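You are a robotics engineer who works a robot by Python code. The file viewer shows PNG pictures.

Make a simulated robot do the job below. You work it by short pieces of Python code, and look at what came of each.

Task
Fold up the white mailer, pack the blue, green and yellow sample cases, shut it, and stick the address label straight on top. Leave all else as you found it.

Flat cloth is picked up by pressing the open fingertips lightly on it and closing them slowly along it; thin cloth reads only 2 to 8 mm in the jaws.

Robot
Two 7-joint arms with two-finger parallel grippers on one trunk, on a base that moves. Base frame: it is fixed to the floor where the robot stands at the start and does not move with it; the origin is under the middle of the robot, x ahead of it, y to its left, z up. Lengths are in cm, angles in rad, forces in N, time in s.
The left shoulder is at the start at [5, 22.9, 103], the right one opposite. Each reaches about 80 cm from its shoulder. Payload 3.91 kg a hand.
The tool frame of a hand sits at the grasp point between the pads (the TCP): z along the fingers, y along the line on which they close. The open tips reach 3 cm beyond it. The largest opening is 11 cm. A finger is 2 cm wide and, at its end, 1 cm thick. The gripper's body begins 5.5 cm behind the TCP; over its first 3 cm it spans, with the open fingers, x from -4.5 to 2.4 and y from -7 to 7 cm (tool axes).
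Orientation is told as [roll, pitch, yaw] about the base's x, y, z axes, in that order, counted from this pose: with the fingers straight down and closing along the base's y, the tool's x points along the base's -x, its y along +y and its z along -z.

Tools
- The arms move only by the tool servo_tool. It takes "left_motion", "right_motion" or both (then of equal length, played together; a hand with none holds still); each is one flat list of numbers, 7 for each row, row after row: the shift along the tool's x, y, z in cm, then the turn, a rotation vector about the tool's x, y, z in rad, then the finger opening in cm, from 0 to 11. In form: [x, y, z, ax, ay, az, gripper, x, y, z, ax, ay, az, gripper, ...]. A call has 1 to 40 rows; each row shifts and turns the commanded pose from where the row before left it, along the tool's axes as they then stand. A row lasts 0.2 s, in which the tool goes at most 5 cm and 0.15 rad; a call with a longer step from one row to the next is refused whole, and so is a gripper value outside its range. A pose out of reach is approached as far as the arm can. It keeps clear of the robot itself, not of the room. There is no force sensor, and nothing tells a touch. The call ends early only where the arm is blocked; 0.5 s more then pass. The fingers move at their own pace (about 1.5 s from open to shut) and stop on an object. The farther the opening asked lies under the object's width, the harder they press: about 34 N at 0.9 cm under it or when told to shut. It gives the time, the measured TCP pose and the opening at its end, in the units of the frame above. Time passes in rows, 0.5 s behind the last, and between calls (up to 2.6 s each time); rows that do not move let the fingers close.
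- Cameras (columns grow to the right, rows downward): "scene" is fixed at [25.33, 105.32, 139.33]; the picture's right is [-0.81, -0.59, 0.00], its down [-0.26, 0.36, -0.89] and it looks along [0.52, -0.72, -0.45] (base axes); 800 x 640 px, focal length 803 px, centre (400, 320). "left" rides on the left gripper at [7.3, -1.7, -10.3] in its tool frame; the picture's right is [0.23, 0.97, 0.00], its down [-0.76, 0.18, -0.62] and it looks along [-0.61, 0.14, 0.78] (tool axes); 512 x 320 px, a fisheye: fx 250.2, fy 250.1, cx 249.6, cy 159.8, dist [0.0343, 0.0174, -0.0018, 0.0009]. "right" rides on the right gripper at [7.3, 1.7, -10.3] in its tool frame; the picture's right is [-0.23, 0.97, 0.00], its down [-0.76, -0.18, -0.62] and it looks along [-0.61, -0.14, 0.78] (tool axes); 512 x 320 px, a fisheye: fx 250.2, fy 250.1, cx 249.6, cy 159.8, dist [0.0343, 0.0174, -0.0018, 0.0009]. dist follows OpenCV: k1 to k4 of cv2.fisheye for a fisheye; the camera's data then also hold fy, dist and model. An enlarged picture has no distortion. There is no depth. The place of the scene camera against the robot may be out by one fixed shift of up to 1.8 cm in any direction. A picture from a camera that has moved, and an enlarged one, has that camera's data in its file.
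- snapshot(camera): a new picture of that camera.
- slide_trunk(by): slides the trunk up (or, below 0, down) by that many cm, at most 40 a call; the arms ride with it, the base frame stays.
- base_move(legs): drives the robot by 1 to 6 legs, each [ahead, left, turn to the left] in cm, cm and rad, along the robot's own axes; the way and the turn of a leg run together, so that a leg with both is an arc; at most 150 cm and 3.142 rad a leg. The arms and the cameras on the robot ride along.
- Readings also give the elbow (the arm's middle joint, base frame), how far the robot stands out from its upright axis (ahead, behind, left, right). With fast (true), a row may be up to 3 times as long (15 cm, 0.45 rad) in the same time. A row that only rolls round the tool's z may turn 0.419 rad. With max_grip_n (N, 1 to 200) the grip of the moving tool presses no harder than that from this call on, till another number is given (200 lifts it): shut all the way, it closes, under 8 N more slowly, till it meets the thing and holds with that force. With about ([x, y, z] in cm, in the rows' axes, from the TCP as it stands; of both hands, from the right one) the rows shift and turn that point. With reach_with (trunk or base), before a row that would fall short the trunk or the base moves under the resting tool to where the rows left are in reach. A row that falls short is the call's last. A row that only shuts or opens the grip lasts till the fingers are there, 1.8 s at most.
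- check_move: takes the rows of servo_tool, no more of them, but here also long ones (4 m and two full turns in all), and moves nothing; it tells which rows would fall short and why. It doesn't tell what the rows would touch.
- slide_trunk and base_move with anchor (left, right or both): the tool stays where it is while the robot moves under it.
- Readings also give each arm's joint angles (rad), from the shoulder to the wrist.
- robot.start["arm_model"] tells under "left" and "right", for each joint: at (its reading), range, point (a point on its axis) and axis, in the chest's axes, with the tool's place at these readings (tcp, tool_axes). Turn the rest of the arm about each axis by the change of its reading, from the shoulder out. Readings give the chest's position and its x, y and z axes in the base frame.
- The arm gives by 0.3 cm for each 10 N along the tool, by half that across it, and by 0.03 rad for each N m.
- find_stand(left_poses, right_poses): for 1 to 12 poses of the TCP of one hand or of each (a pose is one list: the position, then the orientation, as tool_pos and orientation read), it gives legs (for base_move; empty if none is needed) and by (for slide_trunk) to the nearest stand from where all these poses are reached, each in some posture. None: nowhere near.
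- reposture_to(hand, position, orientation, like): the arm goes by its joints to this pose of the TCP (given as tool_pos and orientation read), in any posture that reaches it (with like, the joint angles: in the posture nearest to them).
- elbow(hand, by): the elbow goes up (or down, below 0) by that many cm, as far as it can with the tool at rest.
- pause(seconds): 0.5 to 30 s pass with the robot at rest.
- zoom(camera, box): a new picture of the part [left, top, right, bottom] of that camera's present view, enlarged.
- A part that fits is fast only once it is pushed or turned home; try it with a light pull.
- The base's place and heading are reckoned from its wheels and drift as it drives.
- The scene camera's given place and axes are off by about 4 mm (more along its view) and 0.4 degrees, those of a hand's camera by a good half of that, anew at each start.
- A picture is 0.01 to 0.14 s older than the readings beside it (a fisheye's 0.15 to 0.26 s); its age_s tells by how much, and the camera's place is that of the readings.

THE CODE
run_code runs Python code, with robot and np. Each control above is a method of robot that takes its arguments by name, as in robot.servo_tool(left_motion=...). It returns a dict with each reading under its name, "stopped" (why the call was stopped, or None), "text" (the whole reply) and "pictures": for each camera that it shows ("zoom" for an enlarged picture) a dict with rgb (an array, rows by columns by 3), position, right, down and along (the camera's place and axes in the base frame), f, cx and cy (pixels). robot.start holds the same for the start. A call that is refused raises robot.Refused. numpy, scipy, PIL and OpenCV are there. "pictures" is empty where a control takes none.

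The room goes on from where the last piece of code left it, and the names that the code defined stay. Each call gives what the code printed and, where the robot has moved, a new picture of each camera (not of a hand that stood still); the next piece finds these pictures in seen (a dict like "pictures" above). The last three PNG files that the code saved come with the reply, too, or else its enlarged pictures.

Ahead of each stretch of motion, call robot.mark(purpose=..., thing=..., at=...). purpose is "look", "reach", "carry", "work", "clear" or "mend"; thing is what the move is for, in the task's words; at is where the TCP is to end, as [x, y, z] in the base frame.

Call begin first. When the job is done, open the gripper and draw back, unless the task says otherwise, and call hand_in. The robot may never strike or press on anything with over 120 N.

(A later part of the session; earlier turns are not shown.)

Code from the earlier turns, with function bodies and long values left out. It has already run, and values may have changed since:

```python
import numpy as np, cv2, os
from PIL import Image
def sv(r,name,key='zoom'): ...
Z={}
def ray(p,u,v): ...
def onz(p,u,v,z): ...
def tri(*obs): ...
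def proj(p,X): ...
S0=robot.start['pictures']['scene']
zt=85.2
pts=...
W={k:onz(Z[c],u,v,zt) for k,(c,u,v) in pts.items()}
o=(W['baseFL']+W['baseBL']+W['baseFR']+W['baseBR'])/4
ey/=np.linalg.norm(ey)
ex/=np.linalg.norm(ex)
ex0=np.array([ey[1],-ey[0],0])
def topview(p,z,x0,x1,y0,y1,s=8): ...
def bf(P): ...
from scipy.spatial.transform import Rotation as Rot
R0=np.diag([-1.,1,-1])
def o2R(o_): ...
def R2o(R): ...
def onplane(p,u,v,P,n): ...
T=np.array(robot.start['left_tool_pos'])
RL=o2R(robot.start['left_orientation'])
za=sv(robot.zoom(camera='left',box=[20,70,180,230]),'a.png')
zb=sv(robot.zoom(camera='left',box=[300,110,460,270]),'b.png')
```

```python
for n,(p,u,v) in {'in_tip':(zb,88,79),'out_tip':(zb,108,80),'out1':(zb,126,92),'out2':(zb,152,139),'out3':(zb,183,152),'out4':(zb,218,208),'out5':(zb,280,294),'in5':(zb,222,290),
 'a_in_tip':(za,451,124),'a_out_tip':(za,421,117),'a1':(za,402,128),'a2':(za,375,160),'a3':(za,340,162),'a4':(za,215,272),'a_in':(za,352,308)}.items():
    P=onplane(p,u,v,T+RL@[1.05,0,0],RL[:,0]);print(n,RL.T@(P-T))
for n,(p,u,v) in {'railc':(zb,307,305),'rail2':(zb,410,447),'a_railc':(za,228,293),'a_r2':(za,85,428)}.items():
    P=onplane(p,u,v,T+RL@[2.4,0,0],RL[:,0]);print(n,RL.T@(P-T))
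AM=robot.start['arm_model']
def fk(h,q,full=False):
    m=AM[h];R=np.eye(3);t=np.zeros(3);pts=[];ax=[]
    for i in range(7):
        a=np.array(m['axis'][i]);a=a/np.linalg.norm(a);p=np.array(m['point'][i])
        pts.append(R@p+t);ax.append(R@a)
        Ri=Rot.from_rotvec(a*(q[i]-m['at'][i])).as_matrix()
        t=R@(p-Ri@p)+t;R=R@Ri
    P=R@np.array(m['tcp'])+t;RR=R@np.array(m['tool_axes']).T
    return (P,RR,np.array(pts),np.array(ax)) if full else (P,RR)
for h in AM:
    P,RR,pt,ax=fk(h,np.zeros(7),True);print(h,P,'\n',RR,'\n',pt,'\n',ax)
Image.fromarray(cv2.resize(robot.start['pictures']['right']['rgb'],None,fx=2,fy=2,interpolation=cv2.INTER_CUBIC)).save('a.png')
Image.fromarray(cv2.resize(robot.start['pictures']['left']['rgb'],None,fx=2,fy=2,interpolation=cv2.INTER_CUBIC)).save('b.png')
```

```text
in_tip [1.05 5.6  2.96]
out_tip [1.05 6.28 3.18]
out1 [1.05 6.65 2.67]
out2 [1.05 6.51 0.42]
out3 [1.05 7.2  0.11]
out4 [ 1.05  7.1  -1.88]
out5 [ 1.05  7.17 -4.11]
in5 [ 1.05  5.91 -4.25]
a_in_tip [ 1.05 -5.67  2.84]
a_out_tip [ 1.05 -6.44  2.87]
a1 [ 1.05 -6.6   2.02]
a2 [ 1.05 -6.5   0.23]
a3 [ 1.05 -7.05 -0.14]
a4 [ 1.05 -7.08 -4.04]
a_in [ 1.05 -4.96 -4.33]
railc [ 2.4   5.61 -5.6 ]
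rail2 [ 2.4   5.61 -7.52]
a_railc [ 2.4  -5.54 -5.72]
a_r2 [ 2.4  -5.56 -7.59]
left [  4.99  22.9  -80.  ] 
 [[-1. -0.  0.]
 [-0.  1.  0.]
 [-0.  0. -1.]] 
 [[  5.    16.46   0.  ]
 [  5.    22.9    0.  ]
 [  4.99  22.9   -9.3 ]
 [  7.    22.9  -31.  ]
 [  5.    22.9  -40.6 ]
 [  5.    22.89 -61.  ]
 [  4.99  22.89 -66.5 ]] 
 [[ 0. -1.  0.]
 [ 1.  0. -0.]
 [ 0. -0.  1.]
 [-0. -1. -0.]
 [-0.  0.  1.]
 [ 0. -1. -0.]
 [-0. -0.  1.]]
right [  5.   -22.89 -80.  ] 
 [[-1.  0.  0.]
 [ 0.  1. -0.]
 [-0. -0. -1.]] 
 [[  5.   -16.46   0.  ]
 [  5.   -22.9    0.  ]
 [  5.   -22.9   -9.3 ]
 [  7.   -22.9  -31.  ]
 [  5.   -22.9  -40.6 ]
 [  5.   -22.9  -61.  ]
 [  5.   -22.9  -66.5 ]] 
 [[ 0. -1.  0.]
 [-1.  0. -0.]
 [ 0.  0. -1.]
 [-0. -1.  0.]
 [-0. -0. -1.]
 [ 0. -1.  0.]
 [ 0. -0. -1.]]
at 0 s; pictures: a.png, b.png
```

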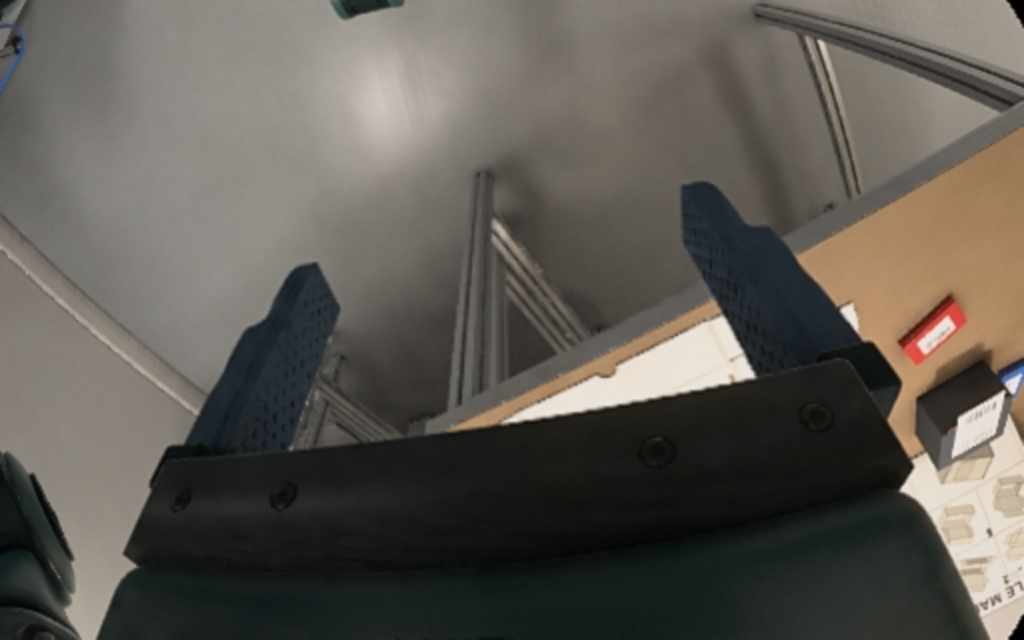

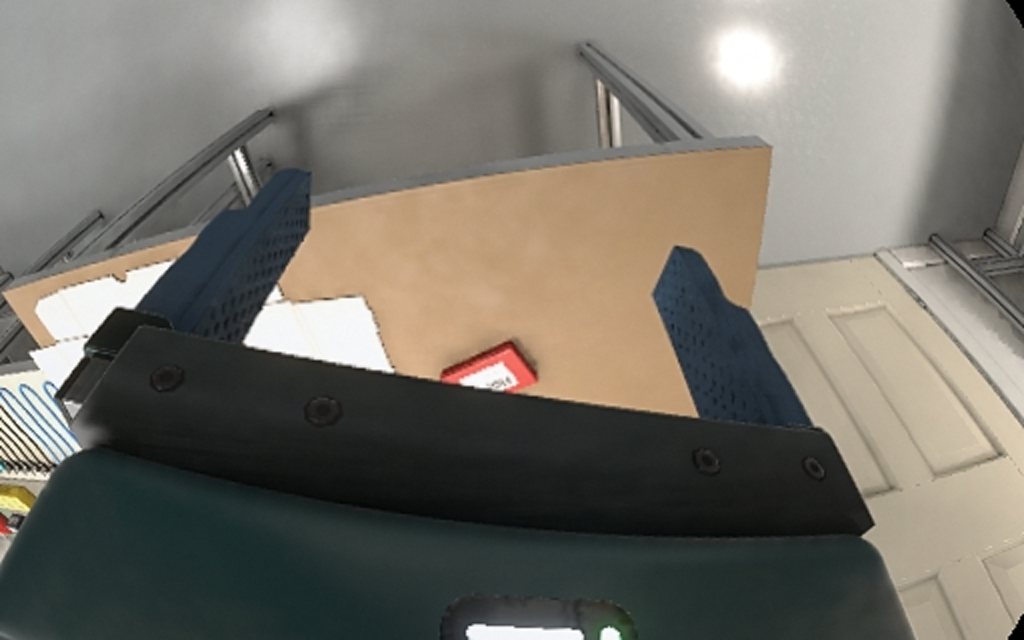

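```python
from scipy.optimize import least_squares
from scipy.spatial.transform import Slerp
d2r=np.pi/180
def Rx(a): return Rot.from_rotvec([a*d2r,0,0]).as_matrix()
def Ry(a): return Rot.from_rotvec([0,a*d2r,0]).as_matrix()
def Rz(a): return Rot.from_rotvec([0,0,a*d2r]).as_matrix()
def unit(v): v=np.array(v,float); return v/np.linalg.norm(v)
def ori(zdir,xhint):
    z=unit(zdir);x=np.array(xhint,float);x=unit(x-z*(x@z));return np.stack([x,np.cross(z,x),z],1)
def rodr(a,t):
    K=np.array([[0,-a[2],a[1]],[a[2],0,-a[0]],[-a[1],a[0],0]]);return np.eye(3)+np.sin(t)*K+(1-np.cos(t))*K@K
_M={h:([unit(a) for a in AM[h]['axis']],[np.array(p) for p in AM[h]['point']],np.array(AM[h]['at']),np.array(AM[h]['tcp']),Rot.from_matrix(np.array(AM[h]['tool_axes']).T).as_matrix(),np.array(AM[h]['range'])) for h in AM}
def fk(h,q,full=False):
    A,Pn,at,tcp,ta,_=_M[h];R=np.eye(3);t=np.zeros(3);pts=[];ax=[]
    for i in range(7):
        pts.append(R@Pn[i]+t);ax.append(R@A[i]);Ri=rodr(A[i],q[i]-at[i]);t=R@(Pn[i]-Ri@Pn[i])+t;R=R@Ri
    return (R@tcp+t,R@ta,np.array(pts),np.array(ax)) if full else (R@tcp+t,R@ta)
def ik(h,P,R,q0,it=60,ns=0.3):
    lim=_M[h][5];q=np.array(q0,float);mid=lim.mean(1);half=(lim[:,1]-lim[:,0])/2
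    for k in range(it):
        p,r,pts,ax=fk(h,q,True)
        e=np.r_[(P-p)/30,Rot.from_matrix(R@r.T).as_rotvec()]
        J=np.vstack([np.cross(ax,p-pts).T/30,ax.T])
        s=(q-mid)/half;g=-(s**7)*ns*(k<it-8)
        w=np.ones(7)
        for _ in range(3):
            Jw=J*w;Jp=Jw.T@np.linalg.inv(Jw@Jw.T+1e-3*np.eye(6))
            dq=w*(Jp@e+(np.eye(7)-Jp@Jw)@g)
            bad=((q<=lim[:,0]+.011)&(dq<0))|((q>=lim[:,1]-.011)&(dq>0))
            if not bad.any():break
            w[bad]=0
        n=np.abs(dq).max()
        if n>.25:dq*=.25/n
        q=np.clip(q+dq,lim[:,0]+.01,lim[:,1]-.01)
    p,r=fk(h,q);return q,np.linalg.norm(P-p),np.linalg.norm(Rot.from_matrix(R@r.T).as_rotvec())
QN={'left':np.array([.6,.6,0,1.3,.6,-1.2,0]),'right':np.array([.6,.6,0,1.3,-.6,-1.2,0])}
def ikpath(h,poses,chest,q0=None,verbose=True,head=0):
    q=QN[h] if q0 is None else q0;out=[]
    for i,(P,R) in enumerate(poses):
        q,ep,er=ik(h,Rz(-head)@(np.array(P,float)-chest),Rz(-head)@R,q,it=60 if i==0 else 30)
        pts=fk(h,q,True)[2];out.append((q,ep,er))
        if verbose: print(h[0],i,q,'err %.2f %.3f'%(ep,er),'elb',pts[3],'wr',pts[5])
    return out
for n,(p,u,v) in {'legR':(robot.start['pictures']['right'],241,86),'legL':(robot.start['pictures']['right'],379,5),'legLl':(robot.start['pictures']['left'],293,24),'legRl':(robot.start['pictures']['left'],135,57),'nb':(robot.start['pictures']['right'],168,168)}.items(): print(n,bf(onz(p,u,v,0)))
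print('tabFL',bf(onz(robot.start['pictures']['left'],385,74,85)))
# tilt fold test in the table frame
for cu,cz in [(-56,108),(-56,116)]:
  for dg in (45,60):
    print('stand',cu,cz,'diag',dg)
    Rs=ori([np.cos(dg*d2r),-np.sin(dg*d2r),0],[-1,-1,0]);P0=np.array([-13.2,23.5,0]);ps=[]
    for a in range(0,136,27):
        C=np.array([-5.65-5*min(1,a/80),0,85.2]);ps.append((C+Ry(a)@P0,Ry(a)@Rs))
    ikpath('left',ps,np.array([cu,0,cz]))
```

```text
legR [-14.05 -19.58   0.  ]
legL [-13.17  61.06   0.  ]
legLl [-13.12  60.94   0.  ]
legRl [-12.17 -19.59   0.  ]
nb [  2.43 -91.83  -0.  ]
tabFL [-17.28  63.84  85.  ]
stand -56 108 diag 45
l 0 [-0.38  0.16  0.42  2.15  1.72 -1.07  0.31] err 0.00 0.000 elb [ -4.55  28.78 -28.97] wr [ 23.72  36.94 -22.79]
l 1 [-0.29  0.51  0.42  2.37  1.47 -1.14  1.27] err 0.00 0.000 elb [ -0.87  38.84 -26.01] wr [ 24.94  36.94 -10.7 ]
l 2 [ 0.09  0.97  0.19  2.25  1.64 -1.27  1.92] err 0.00 0.000 elb [  8.54  48.69 -16.96] wr [31.32 36.94 -1.25]
l 3 [ 0.82  1.1  -0.51  1.89  1.94 -1.44  2.17] err 0.00 0.000 elb [17.14 50.09 -8.85] wr [41.19 36.94  3.51]
l 4 [ 1.33  0.89 -1.1   1.32  2.18 -1.68  2.23] err 0.00 0.000 elb [25.62 45.77 -4.1 ] wr [53.58 36.94  2.53]
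l 5 [ 1.6   0.44 -2.01  0.47  2.85 -2.    2.03] err 0.49 0.013 elb [33.81 34.53  0.11] wr [63.52 36.83 -3.88]
stand -56 108 diag 60
l 0 [-0.26  0.29  0.4   2.    1.87 -1.28  0.28] err 0.00 0.000 elb [ -0.86  32.64 -28.91] wr [ 27.65  39.96 -22.79]
l 1 [-0.22  0.58  0.39  2.19  1.8  -1.23  1.06] err 0.00 0.000 elb [  1.27  40.47 -25.35] wr [ 28.44  39.96 -12.49]
l 2 [ 0.07  0.9   0.19  2.11  1.9  -1.28  1.67] err 0.00 0.000 elb [  8.31  47.4  -18.82] wr [33.64 39.96 -4.43]
l 3 [ 0.59  1.02 -0.29  1.82  2.07 -1.41  2.03] err 0.00 0.000 elb [ 15.95  49.02 -12.77] wr [41.8  39.96 -0.38]
l 4 [ 1.06  0.88 -0.76  1.34  2.22 -1.63  2.23] err 0.00 0.000 elb [23.93 45.83 -9.01] wr [52.37 39.96 -1.21]
l 5 [ 1.3   0.56 -1.05  0.62  2.33 -1.94  2.3 ] err 0.00 0.000 elb [31.41 37.96 -6.42] wr [61.4  39.96 -6.75]
stand -56 116 diag 45
l 0 [-0.38  0.13  0.37  1.9   1.81 -1.09  0.01] err 0.00 0.000 elb [ -4.78  27.5  -29.13] wr [ 23.72  36.94 -30.79]
l 1 [-0.39  0.41  0.34  2.22  1.48 -1.06  0.97] err 0.00 0.000 elb [ -4.01  35.85 -26.77] wr [ 24.94  36.94 -18.7 ]
l 2 [-0.08  0.79  0.18  2.2   1.49 -1.25  1.71] err 0.00 0.000 elb [  5.21  45.13 -21.7 ] wr [31.33 36.94 -9.25]
l 3 [ 0.53  1.01 -0.37  1.89  1.78 -1.4   2.05] err 0.00 0.000 elb [ 15.18  48.81 -13.79] wr [41.19 36.94 -4.49]
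l 4 [ 1.11  0.85 -0.98  1.31  2.05 -1.63  2.13] err 0.00 0.000 elb [24.85 45.15 -8.73] wr [53.59 36.94 -5.47]
l 5 [ 1.44  0.35 -2.05  0.27  2.85 -2.    1.88] err 0.75 0.016 elb [34.35 31.8  -4.94] wr [ 63.22  36.79 -11.7 ]
stand -56 116 diag 60
l 0 [-0.27  0.26  0.34  1.76  1.89 -1.31  0.01] err 0.00 0.000 elb [ -1.14  31.44 -29.23] wr [ 27.66  39.96 -30.79]
l 1 [-0.29  0.49  0.31  2.03  1.78 -1.22  0.79] err 0.00 0.000 elb [ -0.93  37.91 -26.55] wr [ 28.44  39.96 -20.49]
l 2 [-0.06  0.78  0.16  2.03  1.8  -1.26  1.46] err 0.00 0.000 elb [  5.56  44.83 -22.  ] wr [ 33.64  39.96 -12.43]
l 3 [ 0.39  0.93 -0.23  1.78  1.96 -1.39  1.88] err 0.00 0.000 elb [ 13.92  47.53 -16.71] wr [41.8  39.96 -8.38]
l 4 [ 0.88  0.83 -0.71  1.29  2.12 -1.6   2.09] err 0.00 0.000 elb [ 22.92  44.81 -12.81] wr [52.37 39.96 -9.21]
l 5 [ 1.22  0.43 -1.    0.36  2.17 -1.98  2.07] err 0.00 0.000 elb [32.42 34.42 -8.99] wr [ 61.4   39.96 -14.75]
at 0 s; pictures: none, as the robot has not moved
```

```python
def show(r,keys=('time','stopped','left_tool_pos','left_orientation','left_width','right_tool_pos','right_orientation','right_width')):
    print({k:r.get(k) for k in keys})
robot.mark(purpose='reach',thing='white mailer',at=[47.7,5.8,121.2])
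r=robot.base_move(legs=[[20.6,-11.9,0.388]])
print(r['text'])
r=robot.slide_trunk(by=10)
print(r['text']);last=r
```

```text
time: 2.0
left_tool_pos: [37.24, 44.41, 112.1]
left_orientation: [0.0, 0.0, 0.381]
left_width: 11.0
left_joint angles: [0.047, 2.168, 0.356, 1.635, 2.225, -1.869, 0.265]
left_elbow: [9.17, 39.5, 121.19]
right_tool_pos: [47.24, 5.97, 111.23]
right_orientation: [0.001, 0.0, 0.383]
right_width: 10.99
right_joint angles: [1.991, 0.08, -1.079, 1.651, -1.059, 2.011, -1.346]
right_elbow: [61.11, -17.08, 116.65]
trunk travel left (down, up): [-25.0, 25.3]
robot x, y, heading: [21.68, -7.84, 0.377]
stands out: [39.4, 29.5, 55.0, 29.5]
chest position: [21.66, -7.5, 102.98]
chest axes: [[0.9282, 0.3722, -0.0001], [-0.3722, 0.9282, 0.0001], [0.0001, 0.0, 1.0]]
time: 3.8
left_tool_pos: [37.29, 44.44, 121.98]
left_orientation: [0.0, 0.0, 0.381]
left_width: 11.0
left_joint angles: [0.049, 2.168, 0.354, 1.635, 2.225, -1.869, 0.264]
left_elbow: [9.73, 39.45, 130.7]
right_tool_pos: [47.28, 5.9, 121.14]
right_orientation: [0.001, 0.0, 0.381]
right_width: 10.99
right_joint angles: [1.993, 0.08, -1.08, 1.653, -1.058, 2.007, -1.346]
right_elbow: [61.09, -17.02, 126.74]
trunk travel left (down, up): [-35.0, 15.3]
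robot x, y, heading: [21.64, -7.44, 0.383]
stands out: [39.4, 29.5, 55.0, 29.5]
chest position: [21.56, -7.42, 113.0]
chest axes: [[0.928, 0.3725, -0.0001], [-0.3725, 0.928, -0.0001], [0.0001, 0.0001, 1.0]]
at 4 s; pictures: scene, right, left
```

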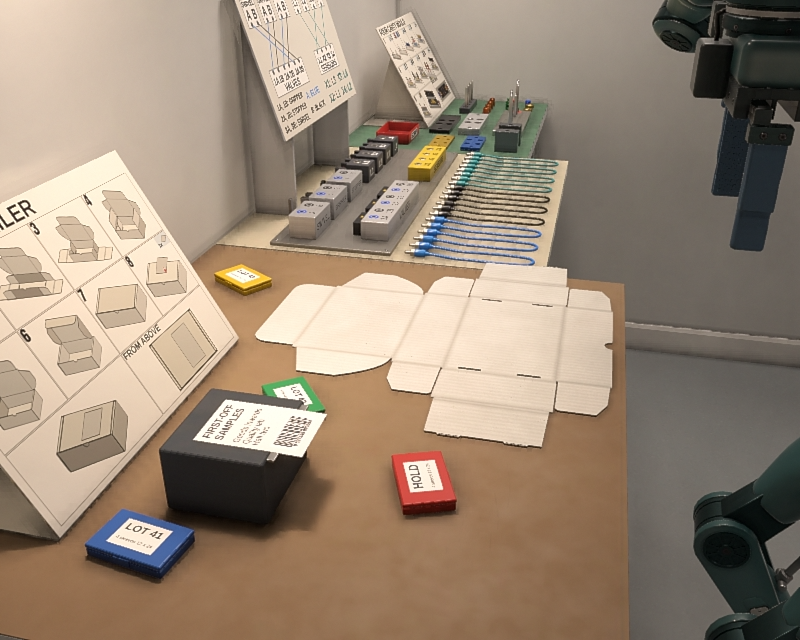

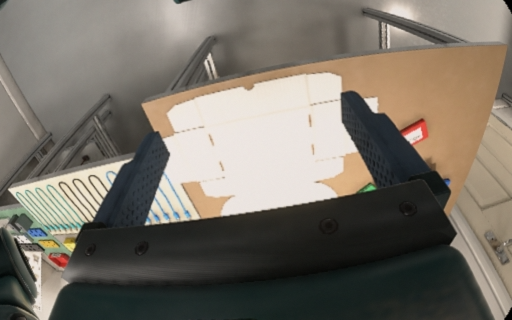

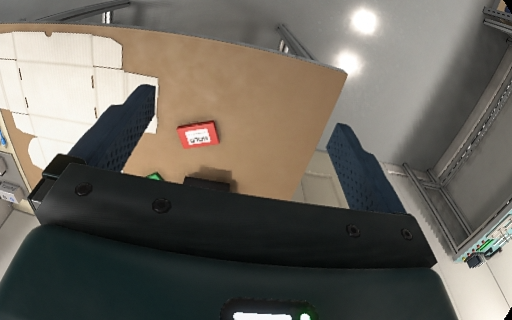

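```python
Z['R1']=sv(robot.zoom(camera='right',box=[160,55,270,165]),'a.png')
Z['R2']=sv(robot.zoom(camera='right',box=[250,55,360,165]),'b.png')
Z['L1']=sv(robot.zoom(camera='left',box=[10,20,140,130]),'c.png')
for k in ['R1','R2','L1']: print(k,{a:b for a,b in Z[k].items() if a in('position','f','cx','cy')})
```

```text
R1 {'position': array([ 39.87,   4.65, 131.4 ]), 'f': 1061.1, 'cx': 418.8, 'cy': 488.6}
R2 {'position': array([ 39.87,   4.65, 131.4 ]), 'f': 1035.6, 'cx': -1.7, 'cy': 488.2}
L1 {'position': array([ 31.14,  40.11, 132.39]), 'f': 495.6, 'cx': 743.1, 'cy': 504.2}
at 4 s; pictures: a.png, b.png, c.png
```

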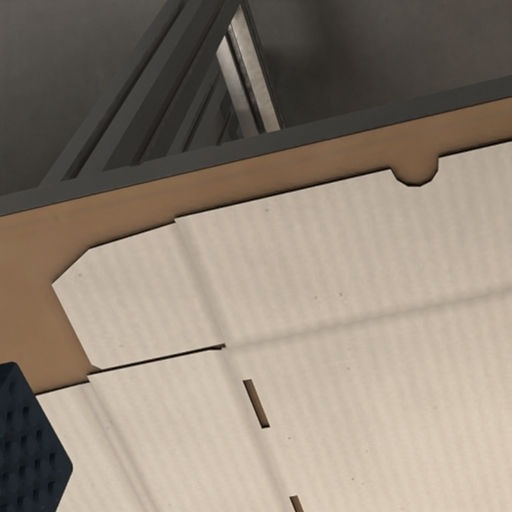

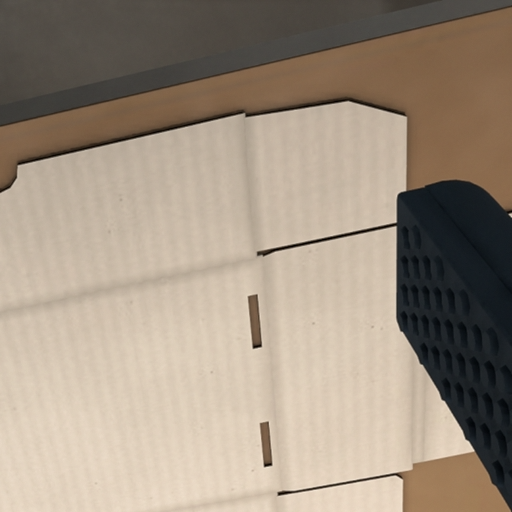

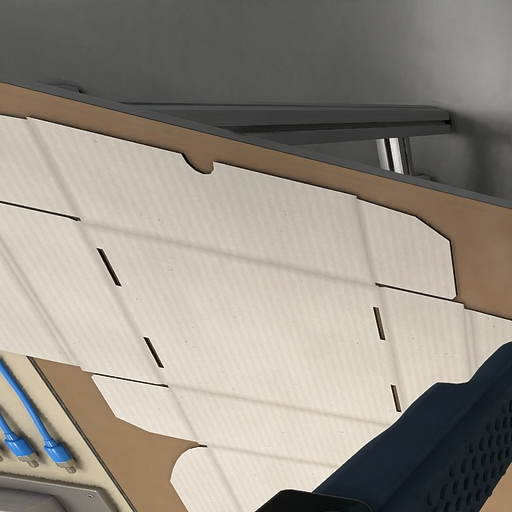

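```python
obs={'frontL':[('R2',245,113.5),('L1',357,196.5)],'earFL3':[('R2',349,101),('L1',415,217)],'earFL4':[('R2',406,116.5),('L1',450,240)],
'baseFL':[('R2',258,254),('L1',376,285)],'baseBL':[('R2',278,494)],'slotL2':[('R2',254.5,321),('L1',379,323)],'slotL1':[('R2',266,444),('L1',396,398)],
'frontR':[('R1',175,219),('L1',27,118)],'baseFR':[('R1',225,347),('L1',80,219)],'slotR2':[('R1',256.5,404),('L1',109,267)],'notchL':[('R1',438,157),('L1',213,162)]}
for k,v in obs.items():
    if len(v)>1:
        X,e=tri(*[(Z[c],a,b) for c,a,b in v]);print(k,X,bf(X),np.round(e,2))
print()
for k,v in obs.items():
    print(k,[bf(onz(Z[c],a,b,85.3))[:2] for c,a,b in v], bf(W[k])[:2] if k in W else '')
for p,u,v in [(Z['R1'],0,217),(Z['R1'],500,97),(Z['R2'],10,123),(Z['R2'],500,7),(Z['L1'],10,84),(Z['L1'],500,205)]: print('edge',bf(onz(p,u,v,85)))
```

```text
frontL [53.53 17.71 85.55] [-16.03  11.95  85.55] [0.06 0.06]
earFL3 [52.27 21.96 85.74] [-15.57  16.36  85.74] [0.06 0.06]
earFL4 [52.52 24.73 85.56] [-14.29  18.83  85.56] [0. 0.]
baseFL [59.9  20.32 85.6 ] [-9.14 11.94 85.6 ] [0.09 0.09]
slotL2 [63.37 21.23 85.66] [-5.58 11.46 85.66] [0.06 0.06]
slotL1 [70.64 24.18 85.64] [ 2.26 11.43 85.64] [0.07 0.07]
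frontR [62.07 -3.27 85.58] [-16.09 -10.7   85.58] [0.11 0.11]
baseFR [68.43 -0.74 85.61] [ -9.24 -10.78  85.61] [0.02 0.02]
slotR2 [71.61  1.02 85.71] [ -5.64 -10.36  85.71] [0.07 0.07]
notchL [57.33  8.19 85.66] [-16.13   1.7   85.66] [0.11 0.11]

frontL [array([-15.99,  11.99]), array([-15.91,  11.77])] [-14.62  11.51]
earFL3 [array([-15.47,  16.47]), array([-15.39,  16.11])] [-12.79  18.45]
earFL4 [array([-14.19,  18.9 ]), array([-14.22,  18.7 ])] [-14.1   15.95]
baseFL [array([-9.08, 11.99]), array([-8.92, 11.71])] [-7.61 11.61]
baseBL [array([ 6.16, 11.87])] [ 7.67 11.56]
slotL2 [array([-5.44, 11.52]), array([-5.34, 11.21])] 
slotL1 [array([ 2.43, 11.48]), array([ 2.57, 11.18])] 
frontR [array([-16.1 , -10.77]), array([-15.91, -11.08])] [-14.61 -11.32]
baseFR [array([ -9.1 , -10.88]), array([ -9.09, -11.15])] [ -7.7  -11.55]
slotR2 [array([ -5.47, -10.47]), array([ -5.36, -10.85])] 
notchL [array([-16.1 ,   1.69]), array([-15.93,   1.35])] 
edge [-17.98 -18.74  85.  ]
edge [-17.95   4.86  85.  ]
edge [-17.92   1.79  85.  ]
edge [-17.82  22.8   85.  ]
edge [-17.86 -11.33  85.  ]
edge [-17.78  22.95  85.  ]
at 4 s; pictures: none, as the robot has not moved
```

```python
TH=22.2
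OT=o-1.43*ex0+0.47*ey; OT[2]=0
RT=Rz(TH)
def toB(P): return OT+RT@np.array(P,float)
def toT(P): return RT.T@(np.array(P,float)-OT)
SC_SHIFT=np.array([-1.43*ex0[0]+0.47*ey[0],-1.43*ex0[1]+0.47*ey[1],0.1])
def cam(p):
    q=dict(p);pos=np.array(p['position'],float)
    if np.linalg.norm(pos-S0['position'])<0.1: pos=pos+SC_SHIFT
    q['position']=toT(pos)
    for k in('right','down','along'):q[k]=RT.T@np.array(p[k],float)
    return q
def meas(r,h): return toT(r[h+'_tool_pos']),RT.T@o2R(r[h+'_orientation'])
def chestT(r): return toT(r['chest position']),np.degrees(r['robot x, y, heading'][2])-TH
CMD={h:meas(last,h) for h in('left','right')};GW={'left':11.,'right':11.}
print(CMD,chestT(last))
DOWN=R0.copy()
ch,hd=chestT(last)
tgt=(np.array([0.,0,100]),DOWN)
for q0 in ([.9,.9,-.3,1.2,-1.0,-1.3,0],[1.3,1.0,-1.0,1.2,-1.8,-1.6,0]):
    res=ikpath('right',[tgt,(np.array([1.5,0,88]),DOWN),(np.array([-12,0,88]),DOWN)],ch,np.array(q0),head=hd)
    qa=np.array(last['right_joint angles']);qb=res[0][0]
    for s in np.linspace(0,1,7):
        p,R_,pts,_=fk('right',qa+(qb-qa)*s,True);print('   ',p+ch,R_[:,2],pts[3]+ch)
def rows_for(h,poses,widths,start=None):
    P,R=start or CMD[h];out=[]
    for (P2,R2),w in zip(poses,widths):
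        out+=list(R.T@(np.array(P2,float)-P))+list(Rot.from_matrix(R.T@R2).as_rotvec())+[float(np.clip(w,0,11))];P,R=np.array(P2,float),R2
    return [float(x) for x in out]
print(robot.check_move(right_motion=rows_for('right',[tgt,(np.array([1.5,0,89]),DOWN),(np.array([-12,0,89]),DOWN)],[8,8,8]))['text'])
```

```text
{'left': (array([-19.56,  42.33, 121.98]), array([[-1.  ,  0.01,  0.  ],
       [ 0.01,  1.  ,  0.  ],
       [ 0.  ,  0.  , -1.  ]])), 'right': (array([-24.87,   2.87, 121.14]), array([[-1.  ,  0.01,  0.  ],
       [ 0.01,  1.  ,  0.  ],
       [ 0.  ,  0.  , -1.  ]]))} (array([-53.71,   0.26, 113.  ]), np.float64(-0.255716446489469))
r 0 [ 1.74  0.1  -1.66  1.1   1.75 -1.59  0.99] err 0.00 0.000 elb [ 35.62 -24.03   5.1 ] wr [53.71 -0.03  6.  ]
r 1 [ 1.51  0.06 -1.67  1.    1.57 -1.45  0.93] err 0.00 0.000 elb [ 35.98 -22.83  -2.24] wr [55.21 -0.02 -6.  ]
r 2 [ 1.54  0.26 -1.72  1.68  1.52 -1.42  1.42] err 0.00 0.000 elb [ 35.41 -29.1   -1.3 ] wr [41.71 -0.08 -6.  ]
    [-25.08   3.14 121.19] [ 0.  0. -1.] [-20.78 -23.36 126.58]
    [-30.9   12.28 124.35] [-0.57  0.44 -0.7 ] [-20.17 -23.39 125.23]
    [-26.6   19.66 133.48] [-0.59  0.81 -0.06] [-19.62 -23.43 123.86]
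    [-10.89  22.36 136.45] [0.   0.96 0.28] [-19.13 -23.48 122.45]
    [  4.89  18.29 126.56] [ 0.62  0.79 -0.03] [-18.72 -23.56 121.02]
    [  8.61   9.41 110.21] [ 0.62  0.39 -0.68] [-18.37 -23.66 119.56]
    [  0.     0.24 100.  ] [ 0.  0. -1.] [-18.09 -23.77 118.1 ]
r 0 [ 1.74  0.1  -1.65  1.1   1.75 -1.59  0.99] err 0.00 0.000 elb [ 35.64 -24.04   4.98] wr [53.71 -0.03  6.  ]
r 1 [ 1.5   0.06 -1.67  1.    1.57 -1.45  0.93] err 0.00 0.000 elb [ 35.98 -22.83  -2.27] wr [55.21 -0.02 -6.  ]
r 2 [ 1.54  0.26 -1.72  1.68  1.52 -1.42  1.42] err 0.00 0.000 elb [ 35.41 -29.11  -1.32] wr [41.71 -0.08 -6.  ]
    [-25.08   3.14 121.19] [ 0.  0. -1.] [-20.78 -23.36 126.58]
    [-30.89  12.29 124.38] [-0.56  0.44 -0.7 ] [-20.16 -23.39 125.22]
    [-26.58  19.65 133.54] [-0.59  0.81 -0.06] [-19.61 -23.43 123.82]
    [-10.85  22.31 136.53] [0.01 0.96 0.29] [-19.12 -23.49 122.39]
    [  4.93  18.24 126.63] [ 0.62  0.78 -0.03] [-18.7  -23.57 120.94]
    [  8.64   9.39 110.24] [ 0.62  0.39 -0.68] [-18.35 -23.66 119.47]
    [  0.     0.24 100.  ] [ 0.  0. -1.] [-18.07 -23.78 117.98]
every row is in reach
at 4 s; pictures: scene
```

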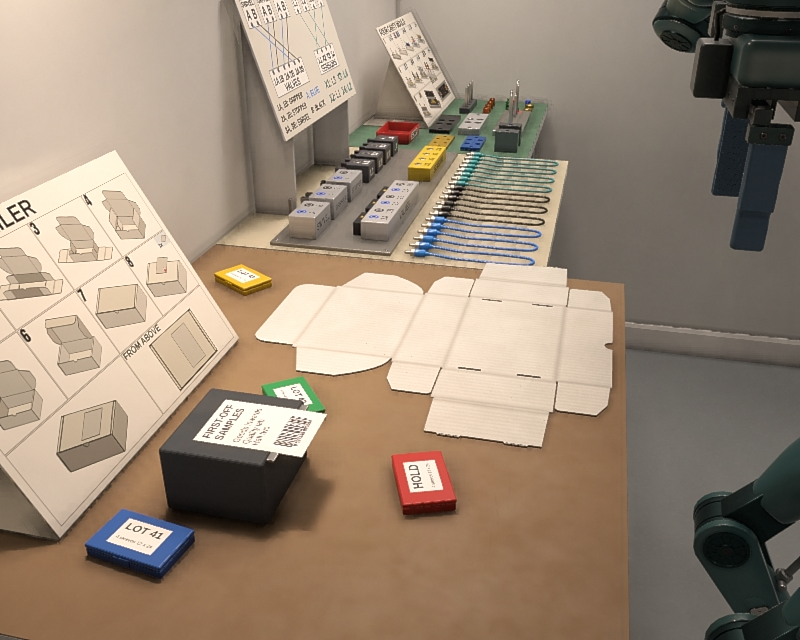

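```python
QN={'left':np.array([.6,.6,-.3,1.3,1.2,-1.2,0.5]),'right':np.array([.6,.6,-.3,1.3,1.2,-1.2,0.5])}
for dg,P in [(35,[-35,-9,84]),(45,[-34,-11,84]),(45,[-34,-14,92])]:
    Rr=ori([np.cos(dg*d2r),np.sin(dg*d2r),0],[-1,1,0])
    res=ikpath('right',[(np.array(P,float),Rr),(np.array([-27.5,-6,82.5]),Rr),(np.array([-20,-6,90]),Rr)],ch,np.array([-.3,.3,.3,2,1.7,-1,0]),head=hd)
    qa=np.array(last['right_joint angles']);qb=res[0][0]
    for s in np.linspace(0,1,9):
        p,R_,pts,_=fk('right',qa+(qb-qa)*s,True);print('   ',p+ch,R_[:,2],pts[3]+ch)
print(cam(S0)['position'])
for n,(u,v) in {'knee':(724,548)}.items():
    for vv in (0,10,20):print(n,onplane(cam(S0),u,v,[0,vv,0],[0,1,0]))
z=sv(robot.zoom(camera='scene',box=[560,400,800,640]),'a.png')
```

```text
r 0 [-1.14 -0.39  0.11  2.27  1.8  -1.07 -0.56] err 0.49 0.009 elb [-20.31 -11.27 -13.76] wr [  3.71 -20.41 -29.36]
r 1 [-0.86  0.06 -0.25  2.19  1.95 -0.43 -0.57] err 0.00 0.000 elb [-17.11 -24.36 -21.77] wr [ 10.73 -17.11 -30.51]
r 2 [-0.13  0.76 -0.86  2.35  2.08  0.47 -0.17] err 0.00 0.000 elb [  3.3  -43.18 -23.48] wr [ 18.23 -17.08 -23.01]
    [-25.08   3.14 121.19] [ 0.  0. -1.] [-20.78 -23.36 126.58]
    [-34.24   7.37 120.73] [-0.72  0.26 -0.64] [-17.74 -21.69 115.13]
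    [-35.23   5.73 128.89] [-0.94  0.27  0.2 ] [-19.29 -20.06 103.38]
    [-24.43   0.63 133.04] [-0.46  0.14  0.88] [-25.19 -18.46  93.14]
    [-10.64  -4.23 124.93] [0.3  0.05 0.95] [-34.52 -16.91  85.97]
    [ -4.69  -6.61 107.99] [0.81 0.12 0.57] [-45.82 -15.39  82.93]
    [-9.76 -6.93 91.91] [0.94 0.31 0.16] [-57.3  -13.9   84.45]
    [-21.56  -7.23  83.51] [ 0.87  0.49 -0.02] [-67.21 -12.44  90.22]
    [-34.57  -9.07  83.75] [0.81 0.58 0.01] [-74.02 -11.    99.24]
r 0 [-1.06  0.03  0.06  2.28  1.95 -0.87 -0.47] err 0.00 0.000 elb [-21.09 -23.79 -16.84] wr [  6.39 -24.67 -29.01]
r 1 [-0.78  0.16 -0.21  2.18  1.84 -0.55 -0.35] err 0.00 0.000 elb [-15.2  -27.53 -23.15] wr [ 12.87 -19.64 -30.51]
r 2 [-0.46  0.34 -0.31  2.33  1.18 -0.38  0.58] err 0.00 0.000 elb [ -6.34 -32.76 -27.19] wr [ 20.37 -19.6  -23.01]
    [-25.08   3.14 121.19] [ 0.  0. -1.] [-20.78 -23.36 126.58]
    [-32.97   6.04 120.66] [-0.71  0.27 -0.65] [-17.75 -23.3  115.43]
    [-33.45   4.   127.65] [-0.94  0.3   0.16] [-19.01 -23.27 103.92]
    [-23.6   -1.18 131.08] [-0.51  0.21  0.83] [-24.42 -23.27  93.65]
    [-10.98  -6.4  123.61] [0.22 0.13 0.97] [-33.24 -23.29  86.07]
    [ -5.22  -9.42 107.8 ] [0.76 0.18 0.63] [-44.27 -23.33  82.26]
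    [ -9.79 -10.11  92.17] [0.91 0.35 0.2 ] [-55.96 -23.39  82.8 ]
    [-21.26 -10.    83.68] [ 0.82  0.57 -0.03] [-66.66 -23.46  87.65]
    [-33.95 -10.91  84.  ] [0.7  0.71 0.  ] [-74.8  -23.53  96.16]
r 0 [-1.09 -0.14  0.29  2.5   1.87 -1.09 -0.18] err 0.98 0.020 elb [-21.48 -19.17 -15.8 ] wr [  6.53 -27.93 -22.34]
r 1 [-0.79  0.11 -0.18  2.18  1.79 -0.6  -0.33] err 0.00 0.000 elb [-15.59 -25.88 -23.07] wr [ 12.87 -19.64 -30.51]
r 2 [-0.48  0.29 -0.28  2.33  1.21 -0.44  0.52] err 0.00 0.000 elb [ -7.04 -31.15 -27.42] wr [ 20.37 -19.6  -23.01]
    [-25.08   3.14 121.19] [ 0.  0. -1.] [-20.78 -23.36 126.58]
    [-34.3    6.31 121.33] [-0.71  0.28 -0.65] [-17.74 -22.7  115.35]
    [-35.44   3.2  129.62] [-0.94  0.29  0.17] [-19.06 -22.08 103.76]
    [-25.52  -3.6  134.  ] [-0.51  0.14  0.85] [-24.6  -21.5   93.44]
    [-12.77 -10.15 127.22] [0.21 0.04 0.98] [-33.61 -20.96  85.91]
    [ -6.81 -13.97 112.45] [0.74 0.09 0.67] [-44.82 -20.44  82.26]
    [-10.72 -14.99  98.13] [0.92 0.28 0.28] [-56.62 -19.93  83.08]
    [-21.37 -14.61  90.5 ] [0.86 0.51 0.05] [-67.28 -19.42  88.3 ]
    [-33.87 -14.13  91.05] [0.7  0.71 0.02] [-75.2  -18.91  97.2 ]
[ -9.06 103.69 139.43]
knee [-35.09   0.    52.66]
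knee [-32.58  10.    61.03]
knee [-30.07  20.    69.4 ]
at 4 s; pictures: a.png
```

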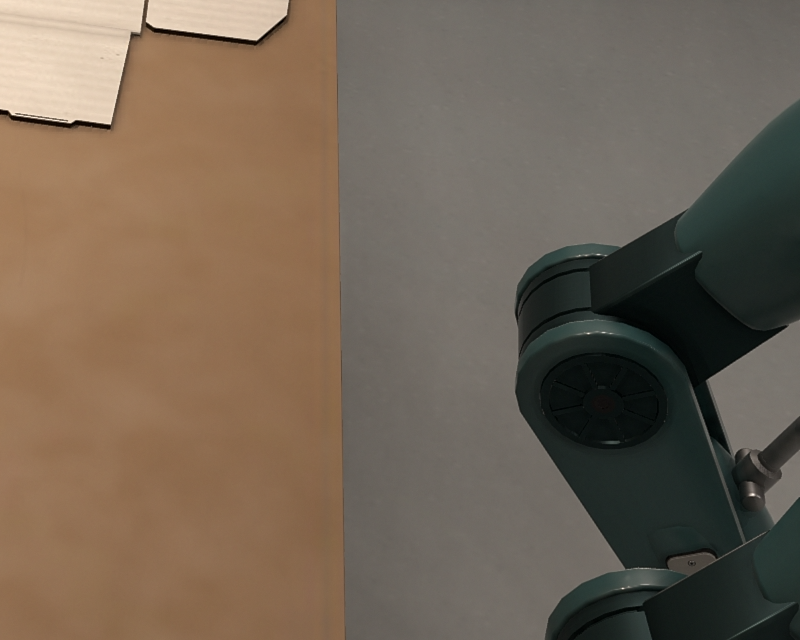

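```python
from scipy.interpolate import PchipInterpolator, CubicSpline
from scipy.spatial.transform import RotationSpline
ZT=85.0;TK=0.3
def H(R=np.eye(3),t=(0,0,0)):
    M=np.eye(4);M[:3,:3]=R;M[:3,3]=t;return M
def about(R,c): c=np.array(c,float);return H(R,c-R@c)
def ap(M,P): return np.array(P,float)@M[:3,:3].T+M[:3,3]
BOX=dict(u=0,v=0,yaw=0,z=ZT+TK/2,pitch=0,F=0,B=0,lid=0,tuck=0,eFL=0,eFR=0,eBL=0,eBR=0,oL=0,oR=0,iL=0,iR=0,dL=0,dR=0)
G=dict(a=7.65,b=11.65,h=6.97,e=11.35,r1=18.85,r2=19.5,it=26.5,lb=14.75,lf=29.35,dv=10.65,tt=36.2)
def panels(b):
    g=G;a=g['a'];out={}
    M0=H(Rz(b['yaw']),(b['u'],b['v'],b['z']))@about(Ry(b['pitch']),(a,0,0))
    def add(n,M,poly): out[n]=(M,np.array(poly,float))
    add('base',M0,[(-a,-g['b']),(a,-g['b']),(a,g['b']),(-a,g['b'])])
    MF=M0@about(Ry(b['F']),(-a,0,0));add('front',MF,[(-a,-11.4),(-a,11.4),(-14.62,11.4),(-14.62,-11.4)])
    MB=M0@about(Ry(-b['B']),(a,0,0));add('back',MB,[(a,-11.4),(a,11.4),(g['lb'],11.4),(g['lb'],-11.4)])
    ML=MB@about(Ry(-b['lid']),(g['lb'],0,0));add('lid',ML,[(g['lb'],-10.7),(g['lb'],10.7),(g['lf'],10.7),(g['lf'],-10.7)])
    MT=ML@about(Ry(-b['tuck']),(g['lf'],0,0));add('tuck',MT,[(g['lf'],-10.2),(g['lf'],10.2),(33.8,10.2),(35.6,9.3),(g['tt'],7.6),(g['tt'],-7.6),(35.6,-9.3),(33.8,-10.2)])
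    for s,n in((1,'L'),(-1,'R')):
        ear=[(7.85,g['e']),(7.85,18.05),(8.2,18.45),(12.82,18.45),(14.1,15.95),(14.42,g['e'])]
        add('eF'+n,MF@about(Rx(s*b['eF'+n]),(0,s*g['e'],0)),[(-x,s*y) for x,y in ear])
        add('eB'+n,MB@about(Rx(s*b['eB'+n]),(0,s*g['e'],0)),[(x,s*y) for x,y in ear])
        Mo=M0@about(Rx(s*b['o'+n]),(0,s*g['b'],0));add('o'+n,Mo,[(-7.6,s*g['b']),(7.6,s*g['b']),(7.6,s*g['r1']),(-7.6,s*g['r1'])])
        Mr=Mo@about(Rx(s*b['i'+n]/2),(0,s*g['r1'],0));add('r'+n,Mr,[(-7.2,s*g['r1']),(7.2,s*g['r1']),(7.2,s*g['r2']),(-7.2,s*g['r2'])])
        Mi=Mr@about(Rx(s*b['i'+n]/2),(0,s*g['r2'],0));add('i'+n,Mi,[(-7.2,s*g['r2']),(7.2,s*g['r2']),(6.9,s*g['it']),(-6.9,s*g['it'])])
        add('d'+n,ML@about(Rx(s*b['d'+n]),(0,s*g['dv'],0)),[(x,s*y) for x,y in[(14.95,g['dv']),(15.5,12.7),(17.8,15.2),(21.1,16.85),(26.35,16.85),(28.6,g['dv'])]])
    return out
def p3(M,poly): return ap(M,np.c_[poly,np.zeros(len(poly))])
def gboxes(h,w):
    s=-1 if h=='left' else 1;B=[]
    for k in(1,-1):
        for nm,x,y0,y1,z0,z1 in[('tip',1.05,0,1.05,.1,3.05),('fin',1.15,0,1.6,-4.4,.1),('blk',1.35,-.1,1.85,-5.5,-4.4),('bar',.8,-1,1.5,-6.7,-5.5)]:
            ys=sorted([k*(w/2+y0),k*(w/2+y1)]);B.append((nm+('+' if k>0 else '-'),(-x,ys[0],z0),(x,ys[1],z1)))
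    B+=[('body',(-2.4,-5.6,-10.3),(2.4,5.6,-5.5)),('xbox',(-4.5,-2.3,-9.8),(-2.4,2.3,-6.1)),('wrist',(-3.5,-3.5,-22),(3.5,3.5,-10.3)),('cam',(4.8,s*1.7-2.5,-14.5),(10,s*1.7+2.5,-9))]
    return [(n,np.array(a),np.array(b)) for n,a,b in B]
def sdbox(P,lo,hi):
    q=np.abs(P-(lo+hi)/2)-(hi-lo)/2;return np.linalg.norm(np.maximum(q,0),axis=1)+np.minimum(q.max(1),0)
from matplotlib.path import Path as MP
_pc={}
def ppts(poly,st=.35):
    k=poly.tobytes()
    if k not in _pc:
        lo,hi=poly.min(0),poly.max(0);X,Y=np.meshgrid(np.arange(lo[0],hi[0],st),np.arange(lo[1],hi[1],st));Q=np.c_[X.ravel(),Y.ravel()]
        Q=Q[MP(poly).contains_points(Q)]
        E=[poly[i]+(poly[(i+1)%len(poly)]-poly[i])*np.linspace(0,1,int(np.linalg.norm(poly[(i+1)%len(poly)]-poly[i])/.2)+2)[:,None] for i in range(len(poly))]
        _pc[k]=np.vstack([Q]+E)
    return _pc[k]
def boxpts(lo,hi,n=5):
    return np.array(np.meshgrid(*[np.linspace(lo[i],hi[i],n) for i in range(3)])).reshape(3,-1).T
EDGE=-16.45
def clear(h,P,R,w,b=None,other=None,lim=1.0,skip=()):
    res=[];GB=gboxes(h,w)
    if b is not None:
        for n,(M,poly) in panels(b).items():
            if n in skip: continue
            Q=(p3(M,ppts(poly))-P)@R
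            for gn,lo,hi in GB:
                d=sdbox(Q,lo,hi).min()-TK/2
                if d<lim:res.append((round(float(d),2),gn,n))
    for gn,lo,hi in GB:
        Q=boxpts(lo,hi)@R.T+P
        d=sdbox(Q,np.array([EDGE,-24.3,ZT-2.5]),np.array([58,64,ZT])).min()
        if d<lim:res.append((round(float(d),2),gn,'TABLE'))
        if other is not None:
            h2,P2,R2,w2=other
            for g2,l2,hi2 in gboxes(h2,w2):
                d=sdbox((Q-P2)@R2,l2,hi2).min()
                if d<lim+.5:res.append((round(float(d),2),gn,'OTHER '+g2))
    return sorted(res)
def overlay(p,b=None,hands=(),name='a.png',scale=1):
    c=cam(p);im=cv2.resize(np.ascontiguousarray(p['rgb']),None,fx=scale,fy=scale,interpolation=cv2.INTER_CUBIC)
    def line(A,B_,col):
        Q=A+(B_-A)*np.linspace(0,1,8)[:,None]
        if ((Q-c['position'])@c['along']).min()<.5:return
        uv=((proj(c,Q)+.5)*scale-.5);cv2.polylines(im,[(uv*16).astype(np.int32)],False,col,1,cv2.LINE_AA,4)
    if b is not None:
        for n,(M,poly) in panels(b).items():
            Q=p3(M,poly)
            for i in range(len(Q)):line(Q[i],Q[(i+1)%len(Q)],(255,0,0))
    for h,P,R,w in hands:
        for gn,lo,hi in gboxes(h,w):
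            Q=boxpts(lo,hi,2)
            for i in range(8):
                for j in range(i):
                    if (Q[i]!=Q[j]).sum()==1:line(R@Q[i]+P,R@Q[j]+P,(0,255,0))
    Image.fromarray(im).save(name)
def path(start,w0,wps,v=20,om=0.6,ease=True,n=None):
    """wps: list of (P,R,w); smooth path through them, rows of 0.2 s"""
    Ps=np.array([start[0]]+[np.array(x[0],float) for x in wps]);Rs=Rot.from_matrix([start[1]]+[x[1] for x in wps]);ws=np.array([w0]+[x[2] for x in wps],float)
    dt=np.maximum(np.maximum(np.linalg.norm(np.diff(Ps,axis=0),axis=1)/v,(Rs[:-1].inv()*Rs[1:]).magnitude()/om),1e-3);t=np.r_[0,np.cumsum(dt)]
    fP=PchipInterpolator(t,Ps) if len(wps)>1 else (lambda x:np.stack([np.interp(x,t,Ps[:,i]) for i in range(3)],1));fR=Slerp(t,Rs)
    N=n or max(1,int(np.ceil(t[-1]/.2))+(2 if ease else 0))
    while True:
        wt=np.ones(N)
        if ease and N>=4: wt[0]=wt[-1]=.35;wt[1]=wt[-2]=.75
        tt=np.clip(np.cumsum(wt)/wt.sum()*t[-1],0,t[-1]);PP=fP(tt);RR=fR(tt)
        sp=np.linalg.norm(np.diff(np.vstack([Ps[:1],PP]),axis=0),axis=1).max();A=Rot.concatenate([Rs[:1],RR]);sr=(A[:-1].inv()*A[1:]).magnitude().max()
        if sp<4.9 and sr<.147:break
        N+=1
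    return [(PP[i],RR[i].as_matrix()) for i in range(N)],list(np.interp(tt,t,ws))
def run(L=None,R=None,check=True,quiet=False,**kw):
    global last
    pl={h:x for h,x in(('left',L),('right',R)) if x is not None}
    N=max(len(x[0]) for x in pl.values())
    pl={h:(list(x[0])+[x[0][-1]]*(N-len(x[0])),list(x[1])+[x[1][-1]]*(N-len(x[1]))) for h,x in pl.items()}
    for i in range(0,N,40):
        args={h+'_motion':rows_for(h,x[0][i:i+40],x[1][i:i+40]) for h,x in pl.items()}
        if check:
            t=robot.check_move(**args)['text']
            if not t.startswith('every row'): print('CHECK:',t);raise RuntimeError('not in reach')
        r=robot.servo_tool(**args,**kw);last=r
        for h,x in pl.items(): CMD[h]=(np.array(x[0][min(i+40,N)-1][0],float),x[0][min(i+40,N)-1][1]);GW[h]=x[1][min(i+40,N)-1]
        if r['stopped']:
            print('STOPPED',r['text']);raise RuntimeError('stopped')
    if not quiet: status()
    return r
def status():
    for h in('left','right'):
        P,R=meas(last,h);print(h,'T',P,'dev',P-CMD[h][0],np.round(Rot.from_matrix(R@CMD[h][1].T).as_rotvec(),3).tolist(),'w',last[h+'_width'],'q',last[h+'_joint angles'])
    print('t',last['time'],'chest',chestT(last))
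def plan(h,wps,**k): return path(CMD[h],GW[h],wps,**k)
def plan2(Lw,Rw,**k):
    a=plan('left',Lw,**k);b=plan('right',Rw,**k);n=max(len(a[0]),len(b[0]))
    return plan('left',Lw,n=n,**k),plan('right',Rw,n=n,**k)
def mark(p,t,P): robot.mark(purpose=p,thing=t,at=[float(x) for x in toB(P)])
def tcp(tip,R): return np.array(tip,float)-3.05*R[:,2]
def dirv(az,el): return np.array([np.cos(el*d2r)*np.cos(az*d2r),np.cos(el*d2r)*np.sin(az*d2r),-np.sin(el*d2r)])
def aim(az,el,roll=0): return Rz(az)@Ry(-(90-el))@R0@Rz(roll)
print(aim(-35,45),dirv(-35,45))
zz=robot.zoom(camera='scene',box=[240,30,800,480])['pictures']['zoom']
overlay(zz,BOX,[('right',*CMD['right'],11)],'a.png')
```

```text
Traceback (most recent call last):
  File "code16", line 38, in <module>
    from matplotlib.path import Path as MP
ModuleNotFoundError: No module named 'matplotlib'
at 4 s; pictures: none, as the robot has not moved
```

```python
_pc={}
def ppts(poly,st=.35):
    k=poly.tobytes()
    if k not in _pc:
        lo,hi=poly.min(0),poly.max(0);X,Y=np.meshgrid(np.arange(lo[0],hi[0],st),np.arange(lo[1],hi[1],st));Q=np.c_[X.ravel(),Y.ravel()]
        c=poly.astype(np.float32);Q=Q[[cv2.pointPolygonTest(c,(float(x),float(y)),False)>=0 for x,y in Q]]
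        E=[poly[i]+(poly[(i+1)%len(poly)]-poly[i])*np.linspace(0,1,int(np.linalg.norm(poly[(i+1)%len(poly)]-poly[i])/.2)+2)[:,None] for i in range(len(poly))]
        _pc[k]=np.vstack([Q]+E)
    return _pc[k]
def boxpts(lo,hi,n=5):
    return np.array(np.meshgrid(*[np.linspace(lo[i],hi[i],n) for i in range(3)])).reshape(3,-1).T
EDGE=-16.45
def clear(h,P,R,w,b=None,other=None,lim=1.0,skip=()):
    res=[];GB=gboxes(h,w)
    if b is not None:
        for n,(M,poly) in panels(b).items():
            if n in skip: continue
            Q=(p3(M,ppts(poly))-P)@R
            for gn,lo,hi in GB:
                d=sdbox(Q,lo,hi).min()-TK/2
                if d<lim:res.append((round(float(d),2),gn,n))
    for gn,lo,hi in GB:
        Q=boxpts(lo,hi)@R.T+P
        d=sdbox(Q,np.array([EDGE,-24.3,ZT-2.5]),np.array([58,64,ZT])).min()
        if d<lim:res.append((round(float(d),2),gn,'TABLE'))
        if other is not None:
            h2,P2,R2,w2=other
            for g2,l2,hi2 in gboxes(h2,w2):
                d=sdbox((Q-P2)@R2,l2,hi2).min()
                if d<lim+.5:res.append((round(float(d),2),gn,'OTHER '+g2))
    return sorted(res)
def overlay(p,b=None,hands=(),name='a.png',scale=1):
    c=cam(p);im=cv2.resize(np.ascontiguousarray(p['rgb']),None,fx=scale,fy=scale,interpolation=cv2.INTER_CUBIC)
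    def line(A,B_,col):
        Q=A+(B_-A)*np.linspace(0,1,8)[:,None]
        if ((Q-c['position'])@c['along']).min()<.5:return
        uv=((proj(c,Q)+.5)*scale-.5);cv2.polylines(im,[(uv*16).astype(np.int32)],False,col,1,cv2.LINE_AA,4)
    if b is not None:
        for n,(M,poly) in panels(b).items():
            Q=p3(M,poly)
            for i in range(len(Q)):line(Q[i],Q[(i+1)%len(Q)],(255,0,0))
    for h,P,R,w in hands:
        for gn,lo,hi in gboxes(h,w):
            Q=boxpts(lo,hi,2)
            for i in range(8):
                for j in range(i):
                    if (Q[i]!=Q[j]).sum()==1:line(R@Q[i]+P,R@Q[j]+P,(0,255,0))
    Image.fromarray(im).save(name)
def path(start,w0,wps,v=20,om=0.6,ease=True,n=None):
    Ps=np.array([start[0]]+[np.array(x[0],float) for x in wps]);Rs=Rot.from_matrix([start[1]]+[x[1] for x in wps]);ws=np.array([w0]+[x[2] for x in wps],float)
    dt=np.maximum(np.maximum(np.linalg.norm(np.diff(Ps,axis=0),axis=1)/v,(Rs[:-1].inv()*Rs[1:]).magnitude()/om),np.maximum(np.abs(np.diff(ws))/7,1e-3));t=np.r_[0,np.cumsum(dt)]
    fP=PchipInterpolator(t,Ps) if len(wps)>1 else (lambda x:np.stack([np.interp(x,t,Ps[:,i]) for i in range(3)],1));fR=Slerp(t,Rs)
    N=n or max(1,int(np.ceil(t[-1]/.2))+(2 if ease else 0))
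    while True:
        wt=np.ones(N)
        if ease and N>=4: wt[0]=wt[-1]=.35;wt[1]=wt[-2]=.75
        tt=np.clip(np.cumsum(wt)/wt.sum()*t[-1],0,t[-1]);PP=fP(tt);RR=fR(tt)
        sp=np.linalg.norm(np.diff(np.vstack([Ps[:1],PP]),axis=0),axis=1).max();A=Rot.concatenate([Rs[:1],RR]);sr=(A[:-1].inv()*A[1:]).magnitude().max()
        if sp<4.9 and sr<.147:break
        N+=1
    return [(PP[i],RR[i].as_matrix()) for i in range(N)],list(np.interp(tt,t,ws))
def run(L=None,R=None,check=True,quiet=False,**kw):
    global last
    pl={h:x for h,x in(('left',L),('right',R)) if x is not None}
    N=max(len(x[0]) for x in pl.values())
    pl={h:(list(x[0])+[x[0][-1]]*(N-len(x[0])),list(x[1])+[x[1][-1]]*(N-len(x[1]))) for h,x in pl.items()}
    for i in range(0,N,40):
        args={h+'_motion':rows_for(h,x[0][i:i+40],x[1][i:i+40]) for h,x in pl.items()}
        if check:
            t=robot.check_move(**args)['text']
            if not t.startswith('every row'): print('CHECK:',t);raise RuntimeError('not in reach')
        r=robot.servo_tool(**args,**kw);last=r
        for h,x in pl.items(): CMD[h]=(np.array(x[0][min(i+40,N)-1][0],float),x[0][min(i+40,N)-1][1]);GW[h]=x[1][min(i+40,N)-1]
        if r['stopped']:
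            print('STOPPED',r['text']);raise RuntimeError('stopped')
    if not quiet: status()
    return r
def status():
    for h in('left','right'):
        P,R=meas(last,h);print(h,'T',P,'dev',P-CMD[h][0],np.round(Rot.from_matrix(R@CMD[h][1].T).as_rotvec(),3).tolist(),'w',last[h+'_width'],'q',last[h+'_joint angles'])
    print('t',last['time'],'chest',chestT(last))
def plan(h,wps,**k): return path(CMD[h],GW[h],wps,**k)
def plan2(Lw,Rw,**k):
    a=plan('left',Lw,**k);b=plan('right',Rw,**k);n=max(len(a[0]),len(b[0]))
    return plan('left',Lw,n=n,**k),plan('right',Rw,n=n,**k)
def mark(p,t,P): robot.mark(purpose=p,thing=t,at=[float(x) for x in toB(P)])
def tcp(tip,R): return np.array(tip,float)-3.05*R[:,2]
def dirv(az,el): return np.array([np.cos(el*d2r)*np.cos(az*d2r),np.cos(el*d2r)*np.sin(az*d2r),-np.sin(el*d2r)])
def aim(az,el,roll=0): return Rz(az)@Ry(-(90-el))@R0@Rz(roll)
print(aim(-35,45),dirv(-35,45))
zz=robot.zoom(camera='scene',box=[240,30,800,480])['pictures']['zoom']
overlay(zz,BOX,[('right',*CMD['right'],11)],'a.png')
zz=robot.zoom(camera='scene',box=[600,0,800,260])['pictures']['zoom']
overlay(zz,None,[('right',*CMD['right'],11),('left',*CMD['left'],11)],'b.png')
```

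```text
[[-0.58  0.57  0.58]
 [ 0.41  0.82 -0.41]
 [-0.71  0.   -0.71]] [ 0.58 -0.41 -0.71]
at 4 s; pictures: a.png, b.png
```

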